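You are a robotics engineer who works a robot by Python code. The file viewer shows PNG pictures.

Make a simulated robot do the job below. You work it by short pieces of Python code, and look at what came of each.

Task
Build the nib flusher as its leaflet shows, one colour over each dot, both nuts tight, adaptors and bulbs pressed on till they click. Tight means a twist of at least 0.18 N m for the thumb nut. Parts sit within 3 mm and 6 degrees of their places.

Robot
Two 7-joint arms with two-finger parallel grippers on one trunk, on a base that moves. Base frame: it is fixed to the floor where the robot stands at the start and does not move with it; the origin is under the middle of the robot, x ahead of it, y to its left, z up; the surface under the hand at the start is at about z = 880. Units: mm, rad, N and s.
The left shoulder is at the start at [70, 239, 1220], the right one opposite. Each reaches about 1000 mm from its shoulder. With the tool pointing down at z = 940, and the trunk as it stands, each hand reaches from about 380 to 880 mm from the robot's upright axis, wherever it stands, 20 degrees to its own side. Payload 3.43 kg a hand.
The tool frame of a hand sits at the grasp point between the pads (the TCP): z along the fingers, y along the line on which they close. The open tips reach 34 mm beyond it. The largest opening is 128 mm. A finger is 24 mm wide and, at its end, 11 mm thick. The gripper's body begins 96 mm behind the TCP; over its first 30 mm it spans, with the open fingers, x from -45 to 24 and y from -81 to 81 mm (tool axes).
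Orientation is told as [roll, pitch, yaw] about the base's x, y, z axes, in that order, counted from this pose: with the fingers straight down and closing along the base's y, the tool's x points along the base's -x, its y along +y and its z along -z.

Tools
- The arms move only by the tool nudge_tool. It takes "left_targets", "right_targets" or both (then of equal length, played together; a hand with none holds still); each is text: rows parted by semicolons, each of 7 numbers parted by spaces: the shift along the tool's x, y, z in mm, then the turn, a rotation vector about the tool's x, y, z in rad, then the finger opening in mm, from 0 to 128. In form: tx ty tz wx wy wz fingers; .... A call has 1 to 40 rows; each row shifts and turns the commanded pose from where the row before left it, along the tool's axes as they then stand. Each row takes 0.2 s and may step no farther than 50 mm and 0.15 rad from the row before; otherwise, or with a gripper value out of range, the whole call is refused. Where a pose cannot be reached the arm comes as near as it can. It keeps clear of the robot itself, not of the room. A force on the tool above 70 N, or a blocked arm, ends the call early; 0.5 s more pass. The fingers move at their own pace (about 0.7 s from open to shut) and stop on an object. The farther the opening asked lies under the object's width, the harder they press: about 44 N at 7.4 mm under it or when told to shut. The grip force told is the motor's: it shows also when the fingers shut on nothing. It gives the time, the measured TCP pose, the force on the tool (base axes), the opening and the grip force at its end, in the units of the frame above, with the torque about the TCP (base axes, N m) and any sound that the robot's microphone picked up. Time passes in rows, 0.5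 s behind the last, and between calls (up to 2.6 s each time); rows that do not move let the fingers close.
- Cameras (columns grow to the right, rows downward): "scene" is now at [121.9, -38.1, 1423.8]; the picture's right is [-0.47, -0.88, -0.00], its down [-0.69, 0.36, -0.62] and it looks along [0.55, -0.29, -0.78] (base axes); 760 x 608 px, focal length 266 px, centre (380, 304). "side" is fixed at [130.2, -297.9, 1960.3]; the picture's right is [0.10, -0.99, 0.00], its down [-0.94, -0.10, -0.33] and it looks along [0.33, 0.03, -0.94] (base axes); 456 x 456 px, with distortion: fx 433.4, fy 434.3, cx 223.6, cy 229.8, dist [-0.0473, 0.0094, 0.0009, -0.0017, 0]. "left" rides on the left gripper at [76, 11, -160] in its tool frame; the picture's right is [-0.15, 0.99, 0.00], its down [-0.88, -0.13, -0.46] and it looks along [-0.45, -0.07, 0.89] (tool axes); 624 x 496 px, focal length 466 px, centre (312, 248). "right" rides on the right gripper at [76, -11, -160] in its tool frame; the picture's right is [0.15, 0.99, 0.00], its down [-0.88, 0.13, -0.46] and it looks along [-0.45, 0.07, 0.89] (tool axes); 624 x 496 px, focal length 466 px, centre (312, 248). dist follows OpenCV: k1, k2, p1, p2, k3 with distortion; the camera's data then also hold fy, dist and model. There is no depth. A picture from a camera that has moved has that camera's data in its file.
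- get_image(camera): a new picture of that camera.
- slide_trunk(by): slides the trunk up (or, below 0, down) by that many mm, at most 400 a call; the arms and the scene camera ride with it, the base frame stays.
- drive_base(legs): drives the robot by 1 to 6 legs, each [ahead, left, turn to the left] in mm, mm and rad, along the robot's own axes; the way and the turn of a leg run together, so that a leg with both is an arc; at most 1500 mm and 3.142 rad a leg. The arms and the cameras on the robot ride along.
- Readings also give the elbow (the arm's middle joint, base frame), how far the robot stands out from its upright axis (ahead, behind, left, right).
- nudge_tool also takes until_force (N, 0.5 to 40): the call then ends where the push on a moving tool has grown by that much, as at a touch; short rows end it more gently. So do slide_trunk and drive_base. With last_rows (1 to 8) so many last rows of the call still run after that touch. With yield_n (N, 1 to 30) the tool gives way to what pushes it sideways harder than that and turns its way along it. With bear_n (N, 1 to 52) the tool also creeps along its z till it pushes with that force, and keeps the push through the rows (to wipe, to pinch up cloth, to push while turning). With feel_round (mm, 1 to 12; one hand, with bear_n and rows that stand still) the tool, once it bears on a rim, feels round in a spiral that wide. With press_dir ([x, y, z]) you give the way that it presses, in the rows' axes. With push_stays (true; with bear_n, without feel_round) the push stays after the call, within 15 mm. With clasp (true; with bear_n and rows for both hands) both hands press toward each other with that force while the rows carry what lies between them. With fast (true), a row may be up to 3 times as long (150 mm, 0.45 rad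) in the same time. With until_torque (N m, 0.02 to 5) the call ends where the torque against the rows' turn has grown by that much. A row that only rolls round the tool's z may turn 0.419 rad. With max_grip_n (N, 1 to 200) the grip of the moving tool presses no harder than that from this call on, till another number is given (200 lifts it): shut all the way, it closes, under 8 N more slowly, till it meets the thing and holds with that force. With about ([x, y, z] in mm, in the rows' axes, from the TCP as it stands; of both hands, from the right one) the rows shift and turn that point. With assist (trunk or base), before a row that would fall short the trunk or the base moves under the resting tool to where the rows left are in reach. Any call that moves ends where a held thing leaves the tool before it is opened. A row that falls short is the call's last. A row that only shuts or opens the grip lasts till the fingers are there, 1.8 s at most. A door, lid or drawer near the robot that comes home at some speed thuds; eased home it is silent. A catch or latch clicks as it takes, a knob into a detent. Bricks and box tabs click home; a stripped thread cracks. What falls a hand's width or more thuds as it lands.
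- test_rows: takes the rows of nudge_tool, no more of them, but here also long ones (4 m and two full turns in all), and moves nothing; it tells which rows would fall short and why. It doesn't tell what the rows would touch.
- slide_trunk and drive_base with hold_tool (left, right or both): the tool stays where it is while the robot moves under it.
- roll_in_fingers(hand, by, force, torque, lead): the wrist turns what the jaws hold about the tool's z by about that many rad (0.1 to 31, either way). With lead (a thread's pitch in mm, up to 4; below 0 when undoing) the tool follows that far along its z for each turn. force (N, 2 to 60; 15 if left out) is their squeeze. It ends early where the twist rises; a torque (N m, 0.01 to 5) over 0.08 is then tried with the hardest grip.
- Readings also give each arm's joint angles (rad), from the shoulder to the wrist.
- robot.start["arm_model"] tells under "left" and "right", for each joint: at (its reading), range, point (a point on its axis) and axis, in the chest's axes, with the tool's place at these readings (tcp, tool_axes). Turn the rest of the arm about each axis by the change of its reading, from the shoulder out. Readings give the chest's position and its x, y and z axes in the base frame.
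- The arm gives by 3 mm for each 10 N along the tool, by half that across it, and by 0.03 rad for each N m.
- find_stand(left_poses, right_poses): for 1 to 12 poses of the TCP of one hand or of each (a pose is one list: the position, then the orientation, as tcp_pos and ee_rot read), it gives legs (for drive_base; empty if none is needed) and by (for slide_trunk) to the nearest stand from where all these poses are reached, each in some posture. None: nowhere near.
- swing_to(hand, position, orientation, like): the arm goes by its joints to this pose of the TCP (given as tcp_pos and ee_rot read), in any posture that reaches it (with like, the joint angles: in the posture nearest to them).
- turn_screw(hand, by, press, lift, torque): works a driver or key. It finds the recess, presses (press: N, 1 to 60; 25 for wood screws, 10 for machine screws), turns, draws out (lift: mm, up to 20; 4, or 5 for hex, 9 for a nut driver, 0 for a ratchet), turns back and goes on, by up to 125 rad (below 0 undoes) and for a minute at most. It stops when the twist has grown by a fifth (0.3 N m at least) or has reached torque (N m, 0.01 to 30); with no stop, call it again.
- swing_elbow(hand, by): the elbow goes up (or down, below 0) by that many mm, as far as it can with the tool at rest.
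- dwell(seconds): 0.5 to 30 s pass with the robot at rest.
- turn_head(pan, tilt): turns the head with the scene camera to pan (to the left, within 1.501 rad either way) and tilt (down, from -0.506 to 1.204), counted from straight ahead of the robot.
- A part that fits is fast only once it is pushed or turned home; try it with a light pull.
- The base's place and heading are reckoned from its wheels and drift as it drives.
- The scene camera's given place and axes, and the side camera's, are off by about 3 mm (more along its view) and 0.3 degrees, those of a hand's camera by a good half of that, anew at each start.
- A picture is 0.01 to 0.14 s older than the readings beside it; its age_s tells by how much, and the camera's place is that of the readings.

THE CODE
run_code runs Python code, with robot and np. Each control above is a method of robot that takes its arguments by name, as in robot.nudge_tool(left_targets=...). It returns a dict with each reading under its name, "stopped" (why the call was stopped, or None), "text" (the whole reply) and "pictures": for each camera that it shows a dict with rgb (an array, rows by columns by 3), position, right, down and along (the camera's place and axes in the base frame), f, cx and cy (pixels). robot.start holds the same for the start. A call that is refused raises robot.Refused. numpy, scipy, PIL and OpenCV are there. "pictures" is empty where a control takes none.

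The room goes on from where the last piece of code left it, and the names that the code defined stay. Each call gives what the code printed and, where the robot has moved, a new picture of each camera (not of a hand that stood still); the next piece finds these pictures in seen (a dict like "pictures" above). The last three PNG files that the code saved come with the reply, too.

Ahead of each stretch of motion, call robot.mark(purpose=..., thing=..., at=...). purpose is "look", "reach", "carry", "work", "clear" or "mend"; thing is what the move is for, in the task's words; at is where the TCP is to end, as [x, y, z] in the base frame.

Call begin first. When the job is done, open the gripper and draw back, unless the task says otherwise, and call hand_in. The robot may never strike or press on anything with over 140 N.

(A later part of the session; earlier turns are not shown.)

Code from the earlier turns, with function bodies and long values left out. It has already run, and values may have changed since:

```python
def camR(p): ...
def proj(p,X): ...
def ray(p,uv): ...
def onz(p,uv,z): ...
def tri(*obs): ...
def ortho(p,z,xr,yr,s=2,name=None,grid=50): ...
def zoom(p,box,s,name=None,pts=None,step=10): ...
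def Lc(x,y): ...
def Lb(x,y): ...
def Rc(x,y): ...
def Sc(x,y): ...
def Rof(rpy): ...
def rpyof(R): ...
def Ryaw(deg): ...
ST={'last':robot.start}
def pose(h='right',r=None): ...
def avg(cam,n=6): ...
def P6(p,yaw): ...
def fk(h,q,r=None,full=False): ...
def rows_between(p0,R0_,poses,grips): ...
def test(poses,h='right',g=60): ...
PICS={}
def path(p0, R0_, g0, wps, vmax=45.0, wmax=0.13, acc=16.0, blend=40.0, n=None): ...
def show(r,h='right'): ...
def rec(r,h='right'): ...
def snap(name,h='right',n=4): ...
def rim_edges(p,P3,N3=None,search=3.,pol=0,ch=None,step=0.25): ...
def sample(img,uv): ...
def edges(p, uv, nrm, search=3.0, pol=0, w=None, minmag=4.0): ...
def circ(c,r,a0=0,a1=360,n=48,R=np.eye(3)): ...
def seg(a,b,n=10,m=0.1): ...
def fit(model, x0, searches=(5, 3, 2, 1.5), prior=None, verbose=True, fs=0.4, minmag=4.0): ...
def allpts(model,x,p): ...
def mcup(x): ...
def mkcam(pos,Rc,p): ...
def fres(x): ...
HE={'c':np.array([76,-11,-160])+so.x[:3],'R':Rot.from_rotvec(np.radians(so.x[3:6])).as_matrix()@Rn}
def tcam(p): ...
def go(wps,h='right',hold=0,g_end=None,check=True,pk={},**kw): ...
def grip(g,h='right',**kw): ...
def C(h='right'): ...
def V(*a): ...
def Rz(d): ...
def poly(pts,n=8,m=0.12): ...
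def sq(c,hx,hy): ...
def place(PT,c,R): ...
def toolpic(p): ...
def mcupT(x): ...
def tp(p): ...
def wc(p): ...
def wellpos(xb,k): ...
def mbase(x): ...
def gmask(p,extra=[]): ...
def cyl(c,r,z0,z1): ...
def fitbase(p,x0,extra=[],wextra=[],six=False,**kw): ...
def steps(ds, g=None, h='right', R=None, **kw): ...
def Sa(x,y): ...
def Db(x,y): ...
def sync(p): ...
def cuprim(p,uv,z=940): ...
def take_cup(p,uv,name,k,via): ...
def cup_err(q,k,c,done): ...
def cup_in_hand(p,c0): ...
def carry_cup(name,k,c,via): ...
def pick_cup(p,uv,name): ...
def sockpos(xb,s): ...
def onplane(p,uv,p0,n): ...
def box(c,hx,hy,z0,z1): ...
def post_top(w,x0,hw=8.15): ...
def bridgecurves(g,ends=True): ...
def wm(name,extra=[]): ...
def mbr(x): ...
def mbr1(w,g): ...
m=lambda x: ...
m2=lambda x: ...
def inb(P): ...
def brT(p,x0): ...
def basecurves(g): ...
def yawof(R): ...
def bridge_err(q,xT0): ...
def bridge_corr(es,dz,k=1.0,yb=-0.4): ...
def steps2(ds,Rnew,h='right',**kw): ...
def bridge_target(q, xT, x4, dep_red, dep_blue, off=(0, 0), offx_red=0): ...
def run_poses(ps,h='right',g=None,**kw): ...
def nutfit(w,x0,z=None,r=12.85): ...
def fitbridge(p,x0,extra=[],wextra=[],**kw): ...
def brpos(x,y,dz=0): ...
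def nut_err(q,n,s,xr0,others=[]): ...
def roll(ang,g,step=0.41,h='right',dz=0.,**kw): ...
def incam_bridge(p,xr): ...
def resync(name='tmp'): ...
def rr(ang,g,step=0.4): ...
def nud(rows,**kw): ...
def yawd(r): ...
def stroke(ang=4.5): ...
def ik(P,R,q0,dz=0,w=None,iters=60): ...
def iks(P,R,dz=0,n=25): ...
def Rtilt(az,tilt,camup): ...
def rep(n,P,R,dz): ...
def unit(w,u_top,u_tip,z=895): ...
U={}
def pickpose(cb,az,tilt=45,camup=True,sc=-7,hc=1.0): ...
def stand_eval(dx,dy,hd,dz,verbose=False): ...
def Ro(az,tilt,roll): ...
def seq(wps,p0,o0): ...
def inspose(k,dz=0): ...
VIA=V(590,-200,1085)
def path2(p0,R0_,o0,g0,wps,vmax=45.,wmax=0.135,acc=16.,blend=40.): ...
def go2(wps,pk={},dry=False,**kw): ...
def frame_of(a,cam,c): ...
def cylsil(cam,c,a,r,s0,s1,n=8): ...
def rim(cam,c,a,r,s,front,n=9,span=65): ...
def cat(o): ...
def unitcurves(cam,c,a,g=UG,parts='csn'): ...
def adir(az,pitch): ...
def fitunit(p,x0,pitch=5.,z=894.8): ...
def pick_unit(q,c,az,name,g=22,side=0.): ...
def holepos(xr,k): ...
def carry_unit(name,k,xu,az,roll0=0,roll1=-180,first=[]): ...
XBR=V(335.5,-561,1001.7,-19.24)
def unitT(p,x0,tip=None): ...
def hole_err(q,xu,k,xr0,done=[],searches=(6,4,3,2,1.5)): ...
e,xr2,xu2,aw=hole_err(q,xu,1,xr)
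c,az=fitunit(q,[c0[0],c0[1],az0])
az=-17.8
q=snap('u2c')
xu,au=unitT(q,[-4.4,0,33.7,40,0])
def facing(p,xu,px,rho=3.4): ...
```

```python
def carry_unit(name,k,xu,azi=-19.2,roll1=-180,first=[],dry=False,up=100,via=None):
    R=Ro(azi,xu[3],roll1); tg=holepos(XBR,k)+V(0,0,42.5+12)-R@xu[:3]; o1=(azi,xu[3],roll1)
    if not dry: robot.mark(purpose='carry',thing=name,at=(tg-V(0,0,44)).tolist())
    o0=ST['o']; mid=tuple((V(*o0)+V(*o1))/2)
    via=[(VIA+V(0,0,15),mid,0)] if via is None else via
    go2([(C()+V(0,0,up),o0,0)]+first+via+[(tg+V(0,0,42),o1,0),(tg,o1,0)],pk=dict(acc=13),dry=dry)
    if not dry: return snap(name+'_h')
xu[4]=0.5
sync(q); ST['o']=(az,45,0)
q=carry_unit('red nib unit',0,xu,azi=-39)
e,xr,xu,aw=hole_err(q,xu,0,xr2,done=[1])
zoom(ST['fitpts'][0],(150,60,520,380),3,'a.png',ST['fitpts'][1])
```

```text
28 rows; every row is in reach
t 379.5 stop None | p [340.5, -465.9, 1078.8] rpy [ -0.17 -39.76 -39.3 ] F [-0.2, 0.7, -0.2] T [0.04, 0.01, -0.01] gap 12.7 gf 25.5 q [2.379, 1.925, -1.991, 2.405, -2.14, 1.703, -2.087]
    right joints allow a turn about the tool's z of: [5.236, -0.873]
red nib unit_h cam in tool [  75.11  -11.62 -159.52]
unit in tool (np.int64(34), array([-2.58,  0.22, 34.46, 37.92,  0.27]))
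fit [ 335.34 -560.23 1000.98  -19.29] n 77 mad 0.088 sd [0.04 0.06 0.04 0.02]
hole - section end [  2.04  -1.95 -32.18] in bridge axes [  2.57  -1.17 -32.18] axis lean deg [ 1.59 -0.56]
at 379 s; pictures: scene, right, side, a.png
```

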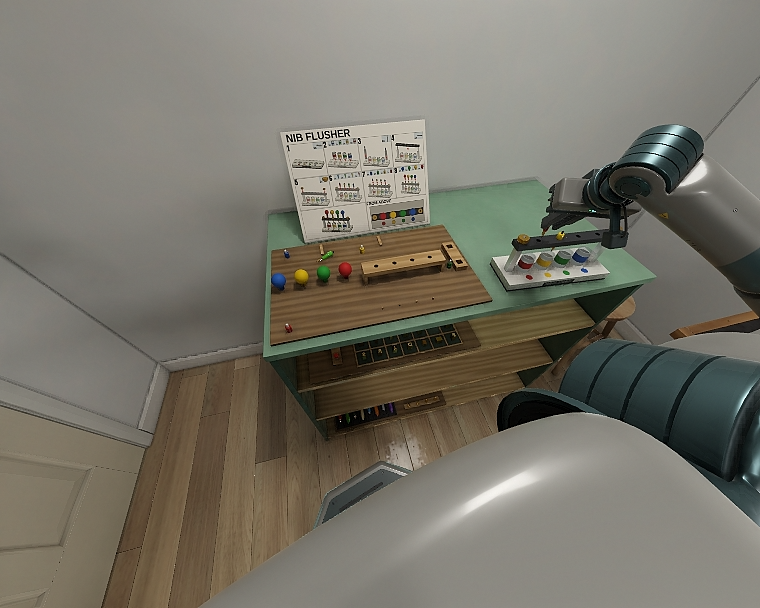

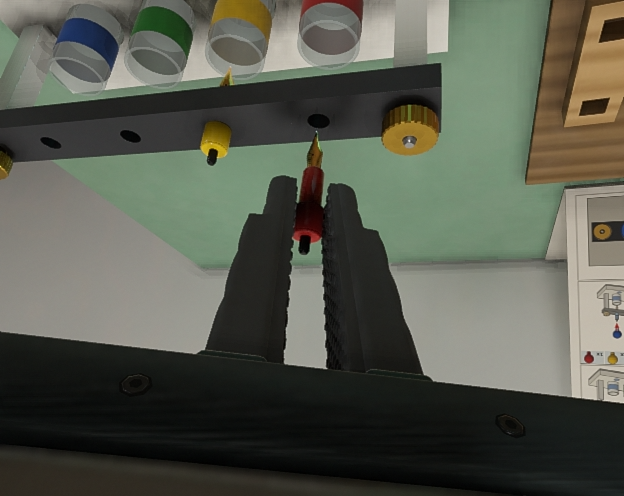

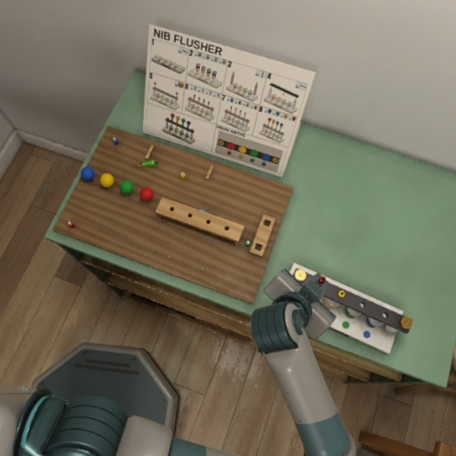

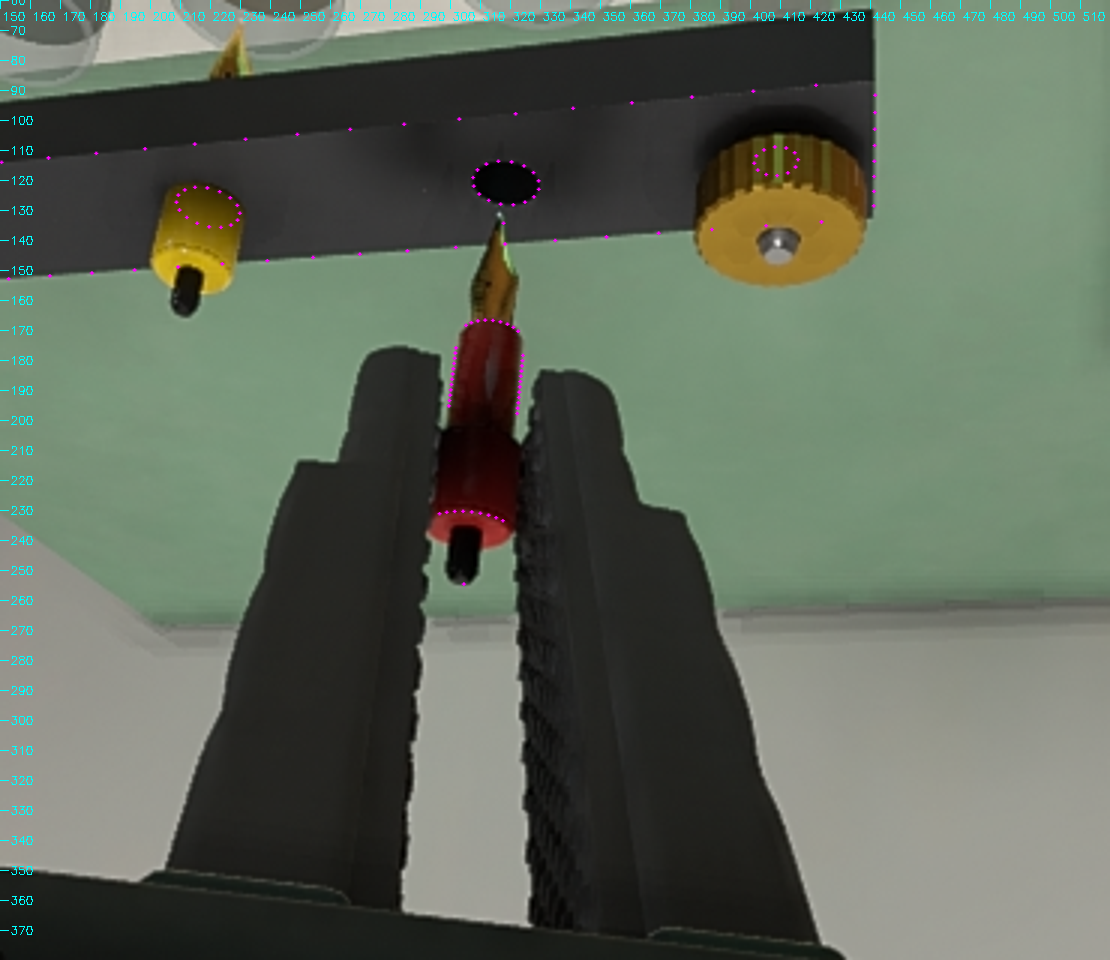

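```python
xu[3]=39.5
t,Rt=tp(q); au=V(np.sin(np.radians(39.5)),0,np.cos(np.radians(39.5))); e=holepos(xr,0)-(t+Rt@(xu[:3]+20*au)); print(e)
d=0.85*e[:2]
r=steps([(d[0]*0.6,d[1]*0.6,-2),(d[0]*0.4,d[1]*0.4,-3),(0,0,-4),(0,0,-4),(0,0,-4),(0,0,-4),(0,0,-2)],until_force=3)
q=snap('u2e'); e,xr,xu_,aw=hole_err(q,xu,0,xr,done=[1])
zoom(ST['fitpts'][0],(200,100,440,280),5,'a.png',ST['fitpts'][1])
```

```text
[  2.52  -2.23 -32.18]
t 381.5 stop None | p [344.9, -467.4, 1056.3] rpy [ -0.29 -39.76 -39.3 ] F [-1.1, -0.1, 0.3] T [-0.03, -0.02, -0.02] gap 12.7 gf 25.8 q [2.381, 1.951, -2.075, 2.405, -2.208, 1.653, -2.08]
    right joints allow a turn about the tool's z of: [5.236, -1.047]
u2e cam in tool [  76.5   -12.3  -159.99]
unit in tool (np.int64(38), array([-3.48,  0.28, 37.44, 39.58,  0.07]))
fit [ 335.17 -560.76 1000.75  -19.16] n 73 mad 0.112 sd [0.04 0.06 0.04 0.02]
hole - section end [-2.99 -0.15 -7.79] in bridge axes [-2.78 -1.13 -7.79] axis lean deg [-0.02 -0.26]
at 382 s; pictures: scene, right, side, a.png
```

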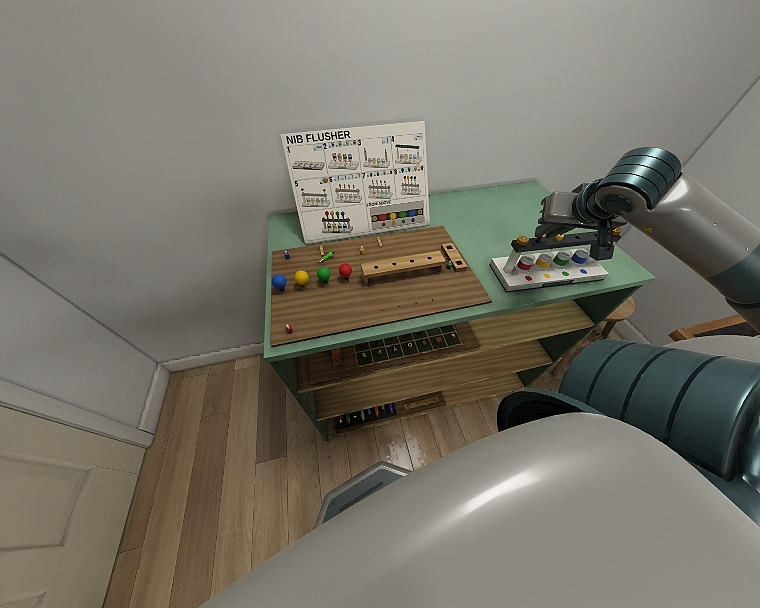

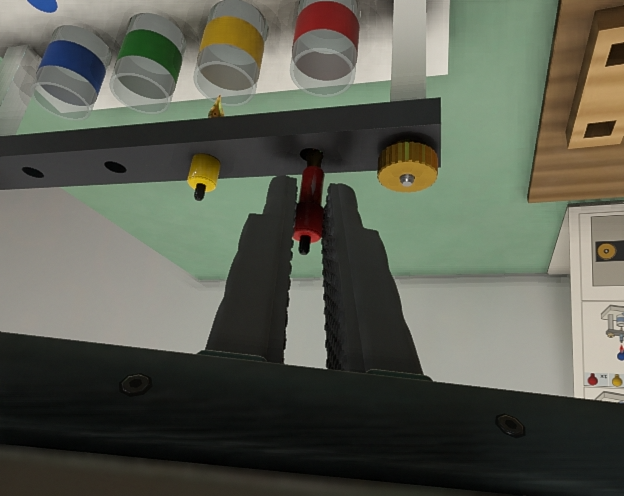

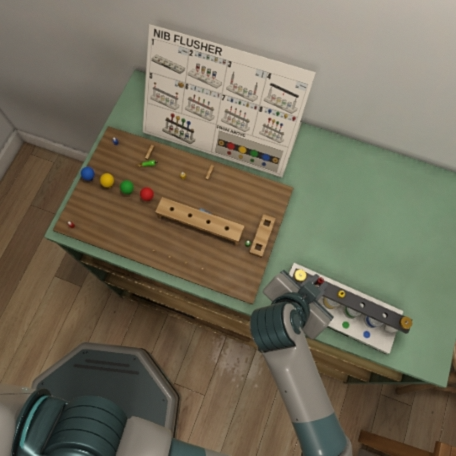

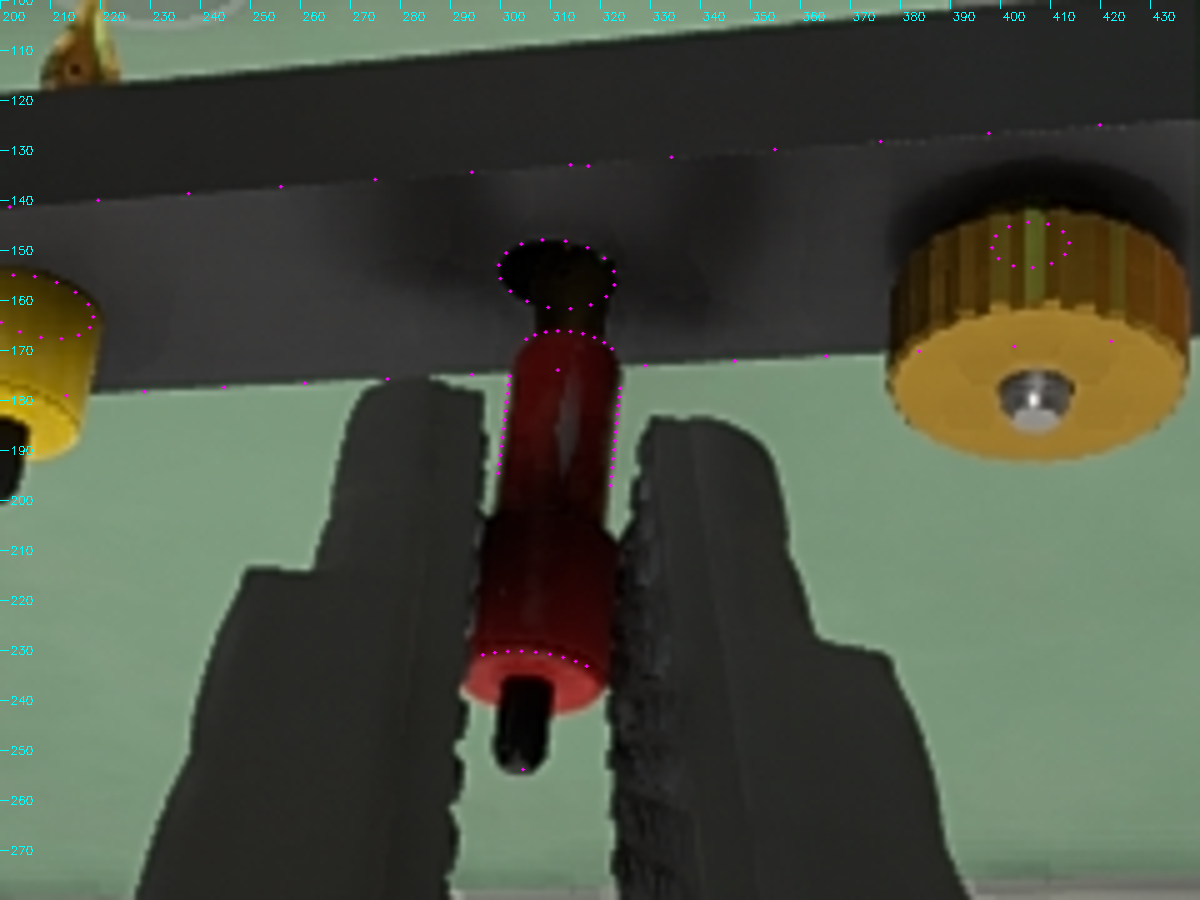

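```python
t,Rt=tp(q)
for xx in([-2.58,0.1,34.46],[-2.8,0.1,35.2],[-3.0,0.1,35.7]):
    e=holepos(xr,0)-(t+Rt@(V(*xx)+20*au)); print(e, e@Rz(-39))
print(tp(PICS['u2c'])[0],tp(PICS['u1c'])[0],t)
```

```text
[-0.88 -1.63 -9.51] [ 0.34 -1.82 -9.51]
[-1.38 -1.22 -9.08] [-0.3  -1.81 -9.08]
[-1.74 -0.92 -8.82] [-0.78 -1.81 -8.82]
[447.94 182.23 922.15] [500.01  42.39 923.03] [ 344.16 -467.26 1055.15]
at 382 s; pictures: none, as the robot has not moved
```

```python
xu=np.array([-2.8,0.1,35.2,39.5,0.2])
def herr(q,xu,k,xr0,done):
    e,xr,xu_,aw=hole_err(q,xu,k,xr0,done=done); t,Rt=tp(q); au=V(np.sin(np.radians(xu[3])),0,np.cos(np.radians(xu[3])))
    v=xu[:3]-HE['c']; v/=np.linalg.norm(v); c_=xu_[:3]-v*((xu_[:3]-xu[:3])@v)
    e=holepos(xr,k)-(t+Rt@(c_+20*au)); print('e fixed depth',e); return e,xr
e,xr=herr(q,xu,0,xr,[1]); d=0.8*e[:2]
r=steps([(d[0],d[1],-2),(0,0,-2),(0,0,-2)],until_force=3)
q=snap('u2f'); e,xr=herr(q,xu,0,xr,[1])
zoom(ST['fitpts'][0],(240,120,400,260),6,'a.png',ST['fitpts'][1])
```

```text
unit in tool (np.int64(38), array([-2.74,  0.07, 35.24, 39.44,  0.39]))
fit [ 335.16 -560.76 1000.75  -19.16] n 72 mad 0.111 sd [0.04 0.06 0.04 0.02]
hole - section end [-1.44 -1.3  -9.01] in bridge axes [-0.94 -1.71 -9.01] axis lean deg [0.23 0.  ]
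e fixed depth [-1.33 -1.22 -9.01]
t 382.7 stop None | p [344.5, -467.6, 1051.3] rpy [ -0.17 -39.76 -39.3 ] F [-0.5, -0.9, 0.1] T [-0.02, -0.04, 0.02] gap 12.7 gf 25.4 q [2.37, 1.958, -2.082, 2.405, -2.22, 1.637, -2.079]
    right joints allow a turn about the tool's z of: [5.236, -1.047]
u2f cam in tool [  75.76  -11.66 -160.31]
unit in tool (np.int64(39), array([-2.74,  0.1 , 35.23, 39.49,  0.67]))
fit [ 336.12 -560.4  1001.58  -19.34] n 69 mad 0.14 sd [0.06 0.07 0.05 0.03]
hole - section end [-0.66 -1.29 -3.87] in bridge axes [-0.19 -1.44 -3.87] axis lean deg [0.31 0.44]
e fixed depth [-0.5  -1.12 -3.88]
at 383 s; pictures: scene, right, side, a.png
```

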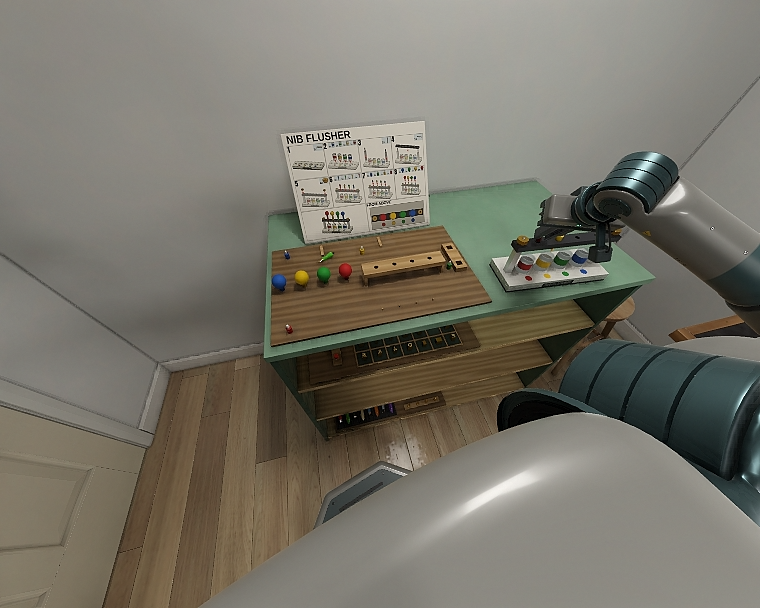

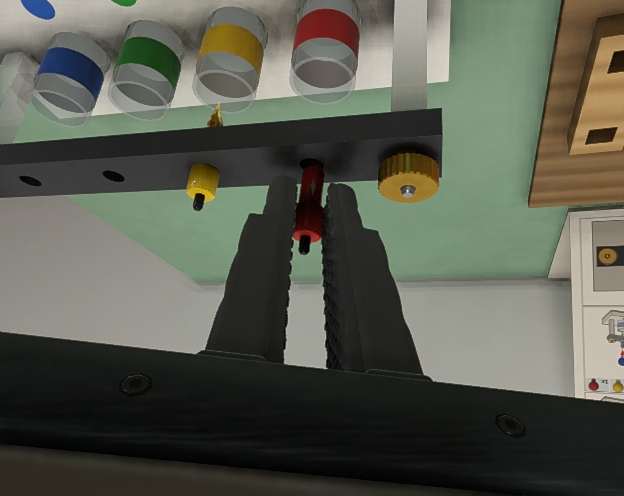

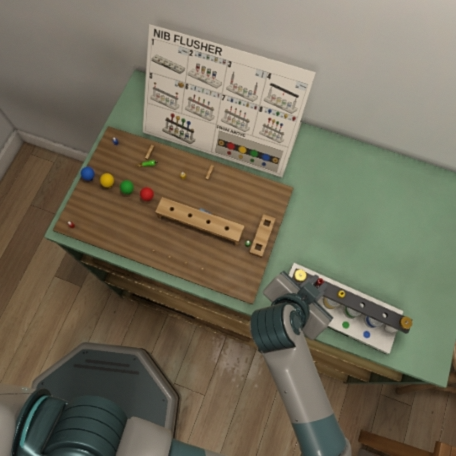

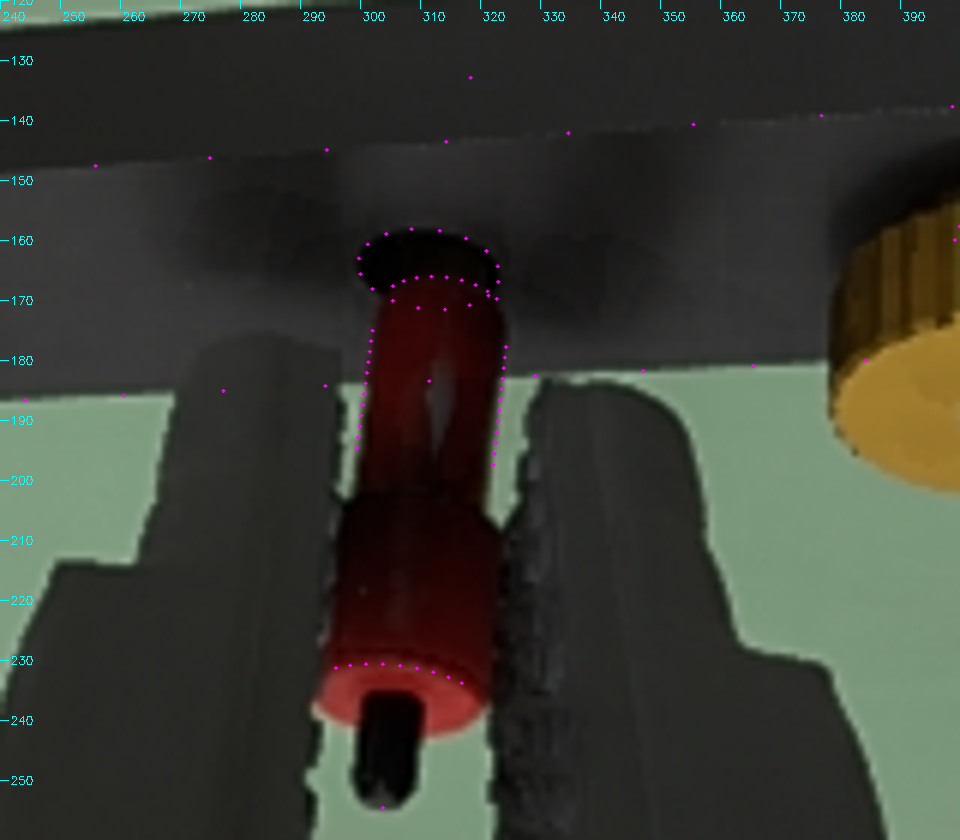

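```python
r=steps([(-0.6,-1.1,-1),(0,0,-2),(0,0,-2.5),(0,0,-2.5),(0,0,-3),(0,0,-2.5)],until_force=4)
q=snap('u2g'); e,xr=herr(q,xu,0,xr,[1])
zoom(q,(240,120,400,260),6,'a.png')
```

```text
t 384.3 stop None | p [341.5, -469.3, 1038.2] rpy [ -0.17 -39.76 -39.3 ] F [-0.4, -0.7, 0.8] T [0.04, 0.0, 0.0] gap 12.7 gf 25.4 q [2.375, 1.981, -2.119, 2.405, -2.253, 1.616, -2.087]
    right joints allow a turn about the tool's z of: [5.411, -1.047]
u2g cam in tool [  74.81  -10.76 -158.75]
unit in tool (np.int64(19), array([-3.37,  0.13, 34.97, 35.84,  0.13]))
fit [ 335.76 -561.08 1001.39  -19.16] n 69 mad 0.129 sd [0.05 0.07 0.04 0.03]
hole - section end [-1.29  1.59  8.73] in bridge axes [-1.74  1.07  8.73] axis lean deg [ 3.6  -1.44]
e fixed depth [-0.28  0.81  8.78]
at 384 s; pictures: scene, right, side, a.png
```

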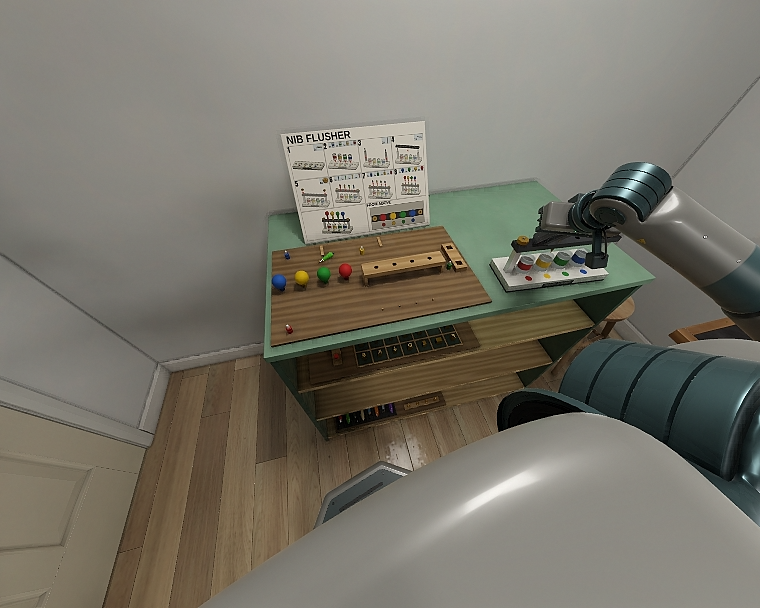

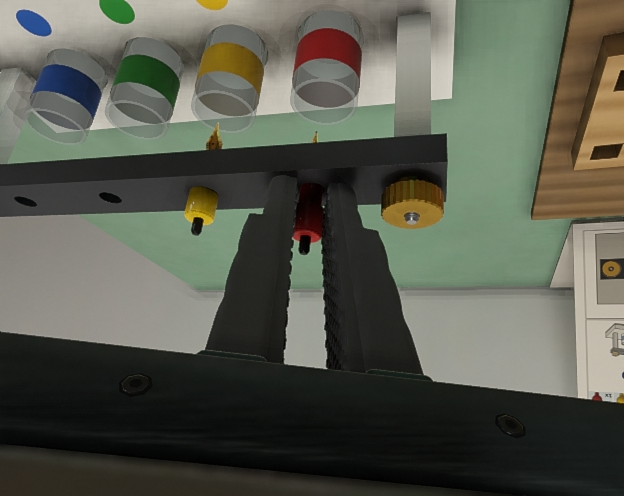

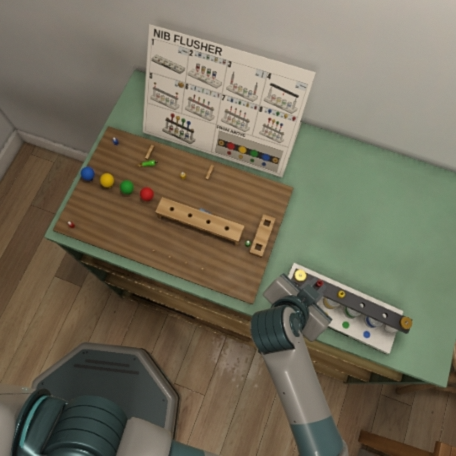

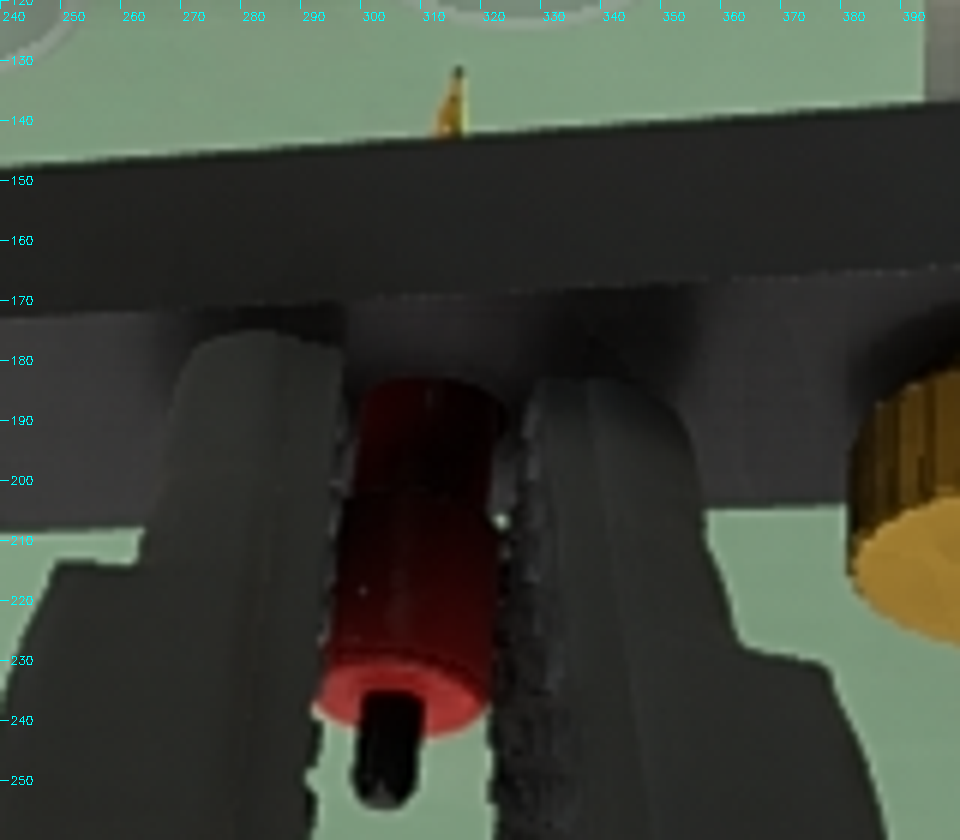

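```python
robot.mark(purpose='clear',thing='red nib unit',at=(C()+V(0,0,60)).tolist())
r=grip(22)
q=snap('u2h'); sync(q)
zoom(q,(240,90,400,260),6,'a.png')
cb,az=U['green']; P,R=pickpose(cb+V(0,1,0),az)
o0=ST['o']; o1=(az,45,0); mid=tuple((V(*o0)+V(*o1))/2)
wps=[(C()+V(0,0,70),o0,22),(V(560,-290,1080),mid,22),(P+V(0,0,95),o1,22),(P+V(0,0,32),o1,22)]
print(P); go2(wps,pk=dict(acc=13),dry=True)
```

```text
t 384.9 stop None | p [341.8, -469.9, 1038.2] rpy [ -0.23 -39.65 -39.3 ] F [0.1, 0.7, -0.1] T [-0.02, -0.01, 0.02] gap 21.9 gf 0.1 q [2.374, 1.981, -2.117, 2.403, -2.251, 1.616, -2.089]
    right joints allow a turn about the tool's z of: [5.411, -1.047]
u2h cam in tool [  74.95  -11.48 -160.12]
[685.04 -56.57 921.53]
22 rows; every row is in reach
at 385 s; pictures: scene, right, side, a.png
```

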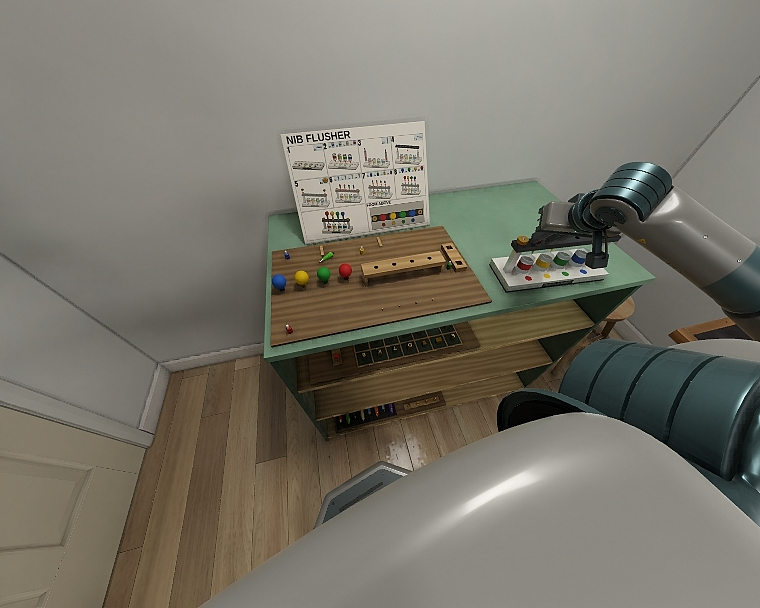

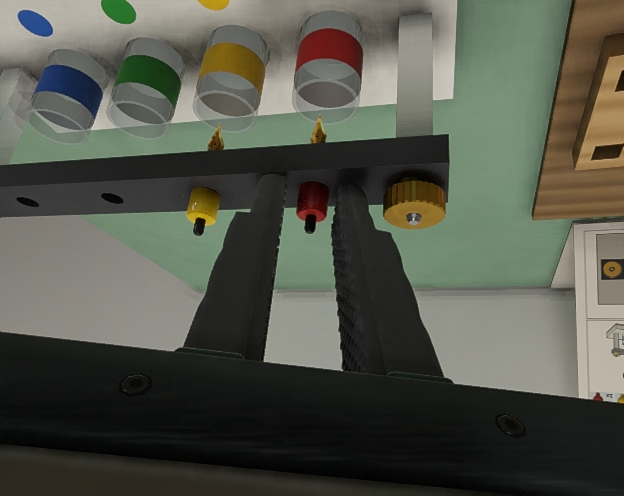

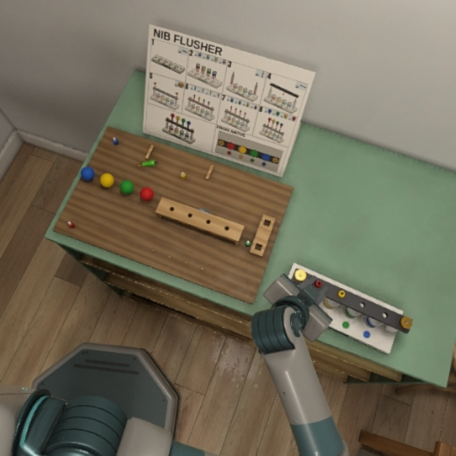

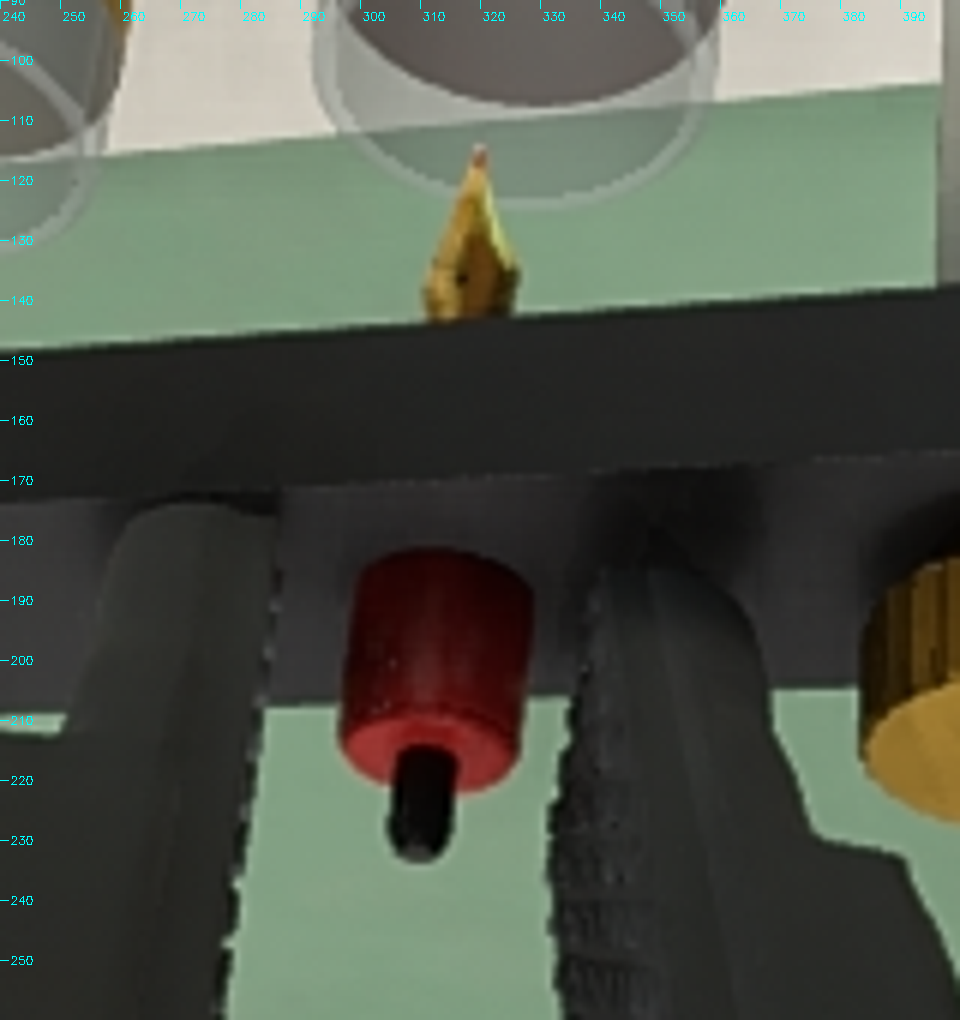

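```python
robot.mark(purpose='reach',thing='green nib unit',at=P.tolist())
go2(wps,pk=dict(acc=13))
q=snap('u3a'); w=wc(q)
zoom(q,(200,100,440,300),4,'a.png')
print(proj(w,np.array([cb,cb+42.5*adir(az,5),cb-22*adir(az,5)])))
```

```text
22 rows; every row is in reach
t 390.5 stop None | p [684.8, -57.7, 951.3] rpy [ -0.34  44.92 -76.32] F [-0.5, 0.6, -0.6] T [0.01, 0.0, 0.0] gap 21.9 gf 0.0 q [1.602, 0.538, -2.011, 0.892, -0.457, 1.314, -1.752]
    right joints allow a turn about the tool's z of: [4.887, -1.396]
u3a cam in tool [  76.3   -10.76 -160.97]
[[302.13 232.69]
 [309.91 162.41]
 [297.67 273.08]]
at 391 s; pictures: scene, right, side, a.png
```

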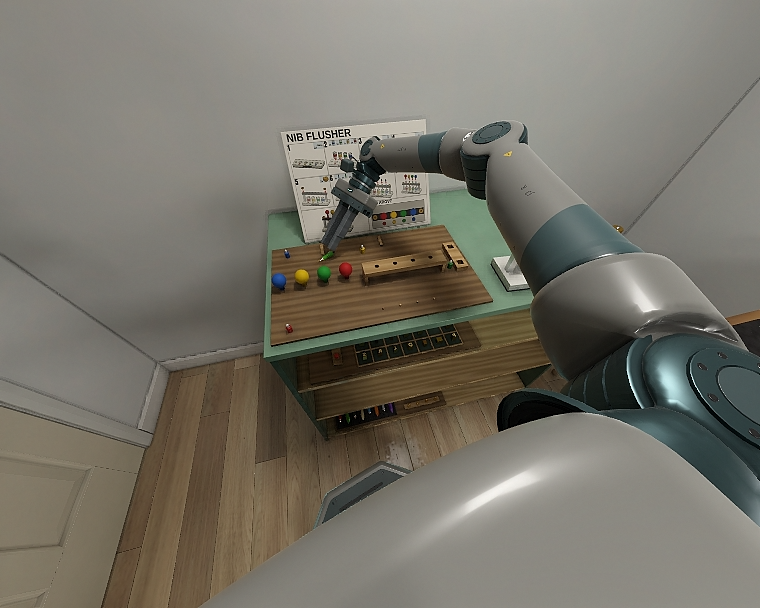

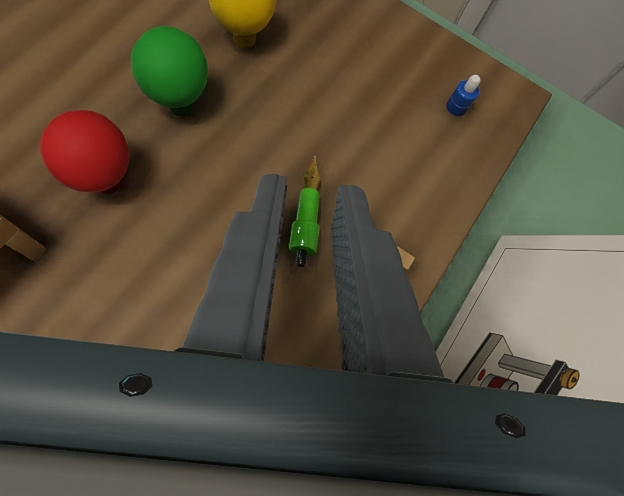

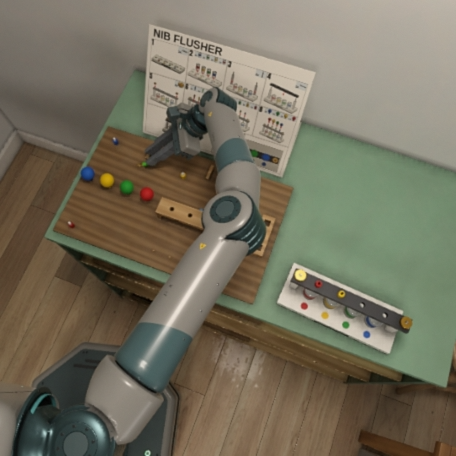

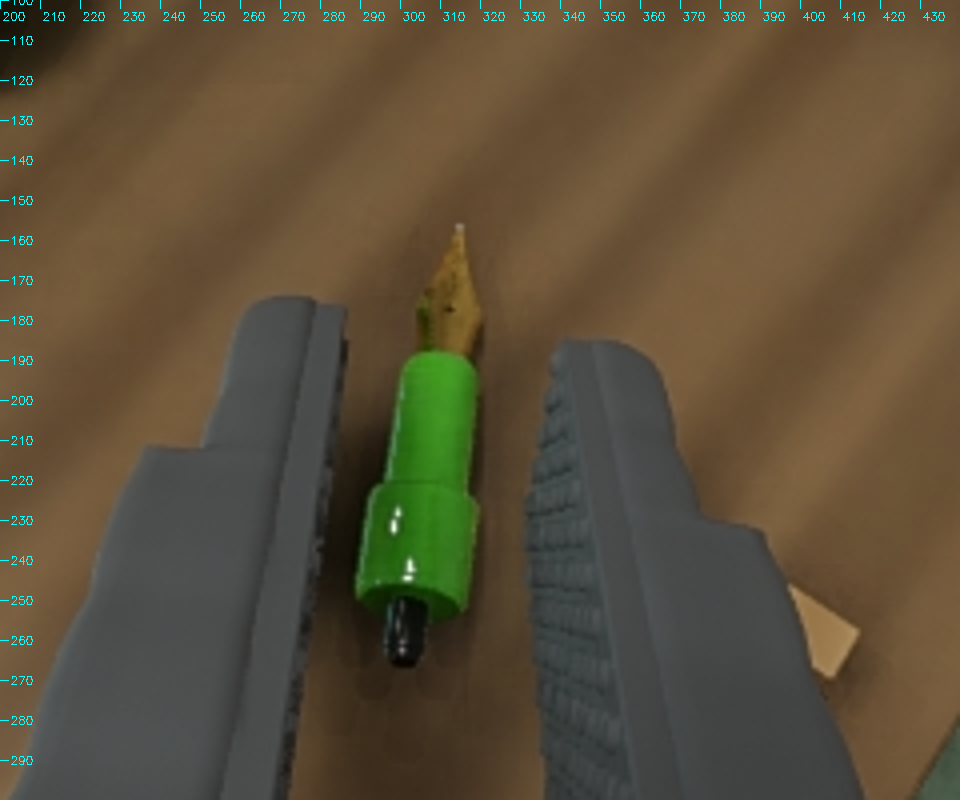

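```python
a_=onz(w,(314.8,157),891.2); b_=onz(w,(301,265.5),896.7); print(a_,b_,np.linalg.norm(a_-b_))
az0=np.degrees(np.arctan2(*(a_-b_)[1::-1])); c0=a_-42.5*adir(az0,5)
c,az=fitunit(q,[c0[0],c0[1],az0]); print(c,az)
zoom(ST['fitpts'][0],(250,140,400,290),6,'a.png',ST['fitpts'][1])
for z in(892,896,900): print([onz(w,p,z).round(1) for p in((414.5,258),(408,269.5),(397.5,246))])
# earlier hand pictures that show the rail
rp=V(715,-30,895)
for k_,p_ in PICS.items():
    if 'rgb' in p_ and p_['rgb'].shape[1]==624:
        try: u=proj(wc(p_),np.array([rp]))[0]
        except Exception as ex: continue
        dd=(rp-p_['position'])@p_['along']
        if dd>0 and 10<u[0]<614 and 10<u[1]<340: print(k_,u.round(),round(dd))
```

```text
[670.53   9.57 891.2 ] [685.06 -52.66 896.7 ] 64.145340178138
fit [680.12 -31.91 103.07] n 59 mad 0.28 sd [0.06 0.09 0.25]
[680.12 -31.91 894.8 ] 103.06567663991906
[array([738.7, -25.8, 892. ]), array([737.2, -33. , 892. ]), array([728.4, -22.8, 892. ])]
[array([737.9, -27.4, 896. ]), array([736.4, -34.5, 896. ]), array([727.7, -24.5, 896. ])]
[array([737., -29., 900.]), array([735.6, -36. , 900. ]), array([727.1, -26.1, 900. ])]
c4a [395. 181.] 276
yellow cupb [407. 220.] 231
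u3a [371. 247.] 240
at 391 s; pictures: a.png
```

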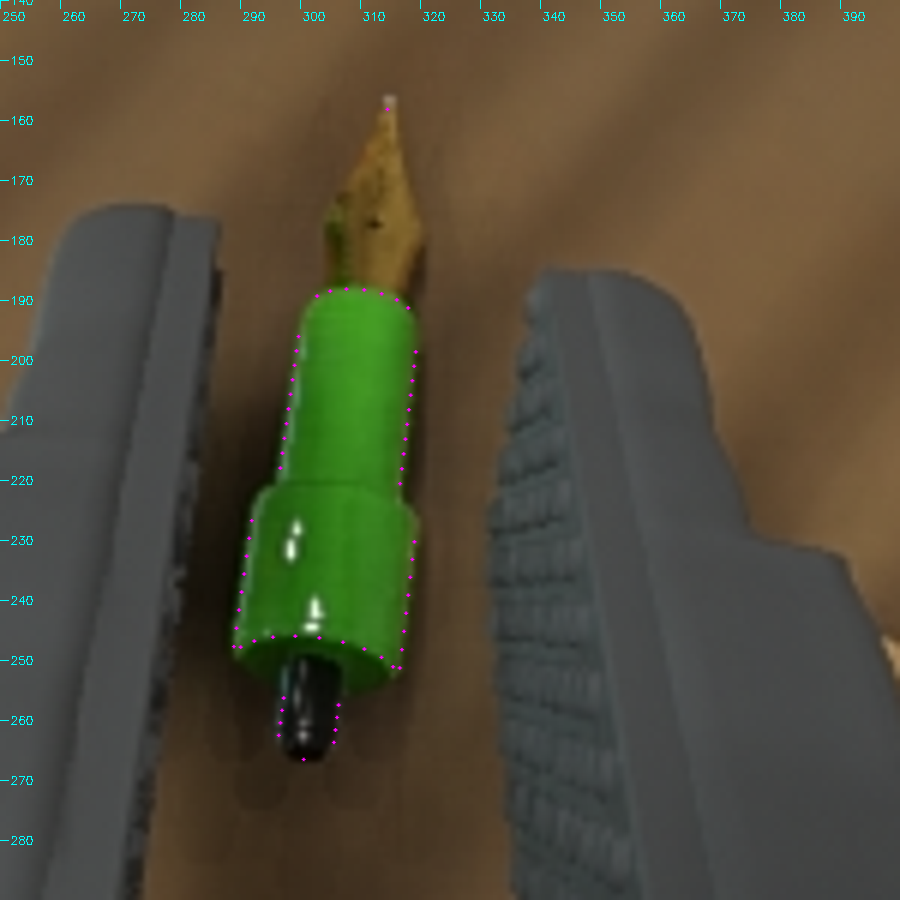

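```python
p_=PICS['c4a']; zoom(p_,(330,120,460,280),6,'a.png')
p2=PICS['yellow cupb']; zoom(p2,(330,150,470,310),6,'b.png')
```

```text
at 391 s; pictures: a.png, b.png
```

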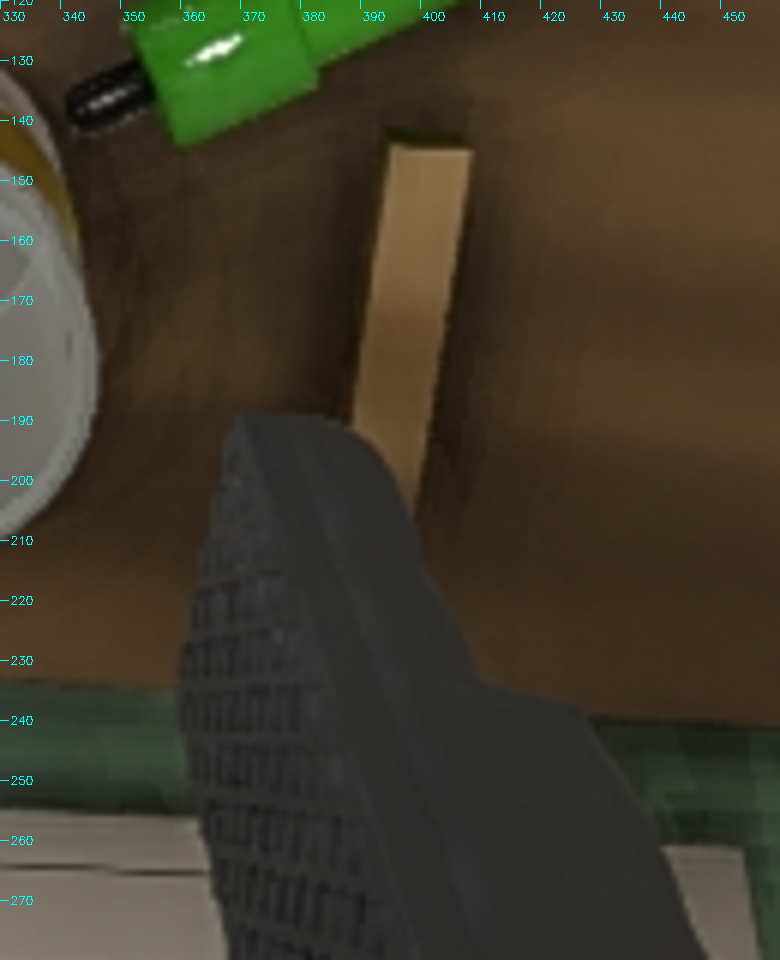

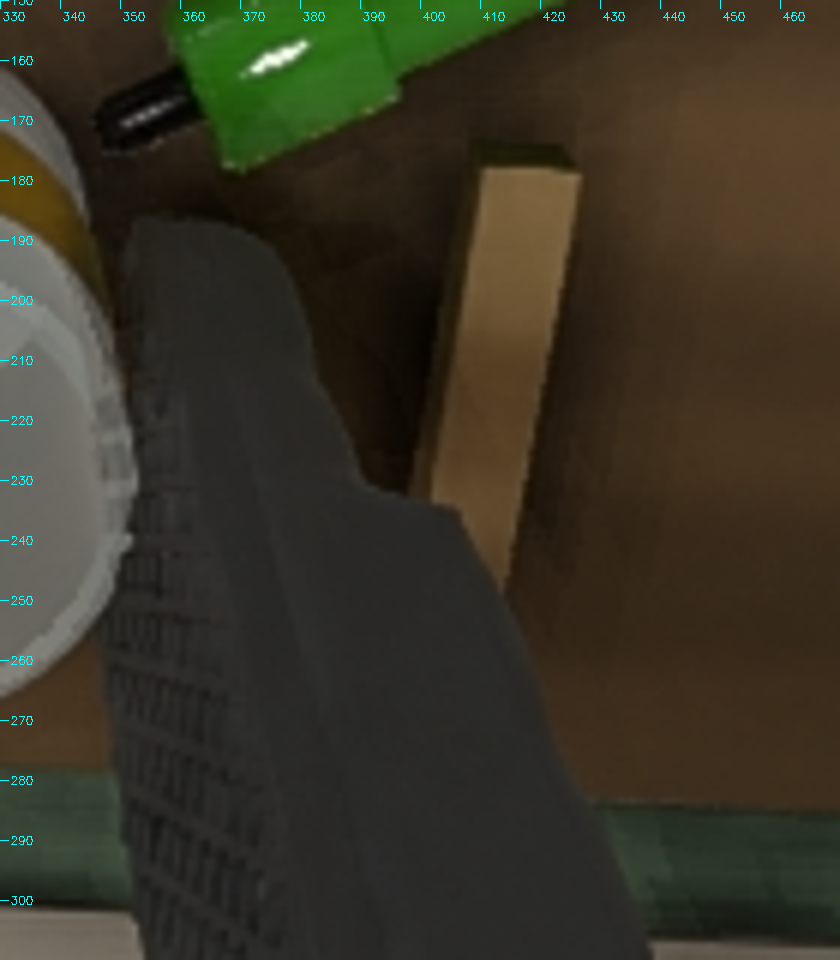

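```python
w2=wc(p2); c2,az2=fitunit(p2,[679.5,-35.7,104.1]); print(c2,az2)
a=adir(az2,0); l=V(a[1],-a[0],0)
for px,z in(((410,178),894),((426.5,179),894),((408,173.5),888),((401.5,232),894)):
    d=onz(w2,px,z)-c2; print(px,z,'along %.1f side %.1f'%(d@a,d@l))
```

```text
fit [679.94 -34.46 102.75] n 59 mad 0.19 sd [0.03 0.05 0.14]
[679.94 -34.46 894.8 ] 102.75288639024784
(410, 178) 894 along 4.8 side 15.5
(426.5, 179) 894 along 11.9 side 19.1
(408, 173.5) 888 along 5.1 side 15.4
(401.5, 232) 894 along -7.9 side 40.9
at 391 s; pictures: none, as the robot has not moved
```

```python
r=pick_unit(q,c-1.0*adir(az,0),az,'green nib unit',g=19)
q=snap('u3b'); print(tp(q)[0],pickpose(c,az,hc=0.8)[0])
zoom(q,(220,120,420,290),5,'a.png')
```

```text
t 392.4 stop None | p [685.0, -55.6, 921.3] rpy [ -0.17  45.21 -77.29] F [-0.3, -0.8, 1.2] T [0.0, 0.02, 0.01] gap 18.9 gf 0.1 q [1.552, 0.534, -1.997, 0.881, -0.464, 1.276, -1.772]
    right joints allow a turn about the tool's z of: [4.887, -1.396]
u3b cam in tool [  76.23  -11.21 -160.64]
[685.97 -55.16 922.02] [685.22 -53.88 921.33]
at 392 s; pictures: scene, right, side, a.png
```

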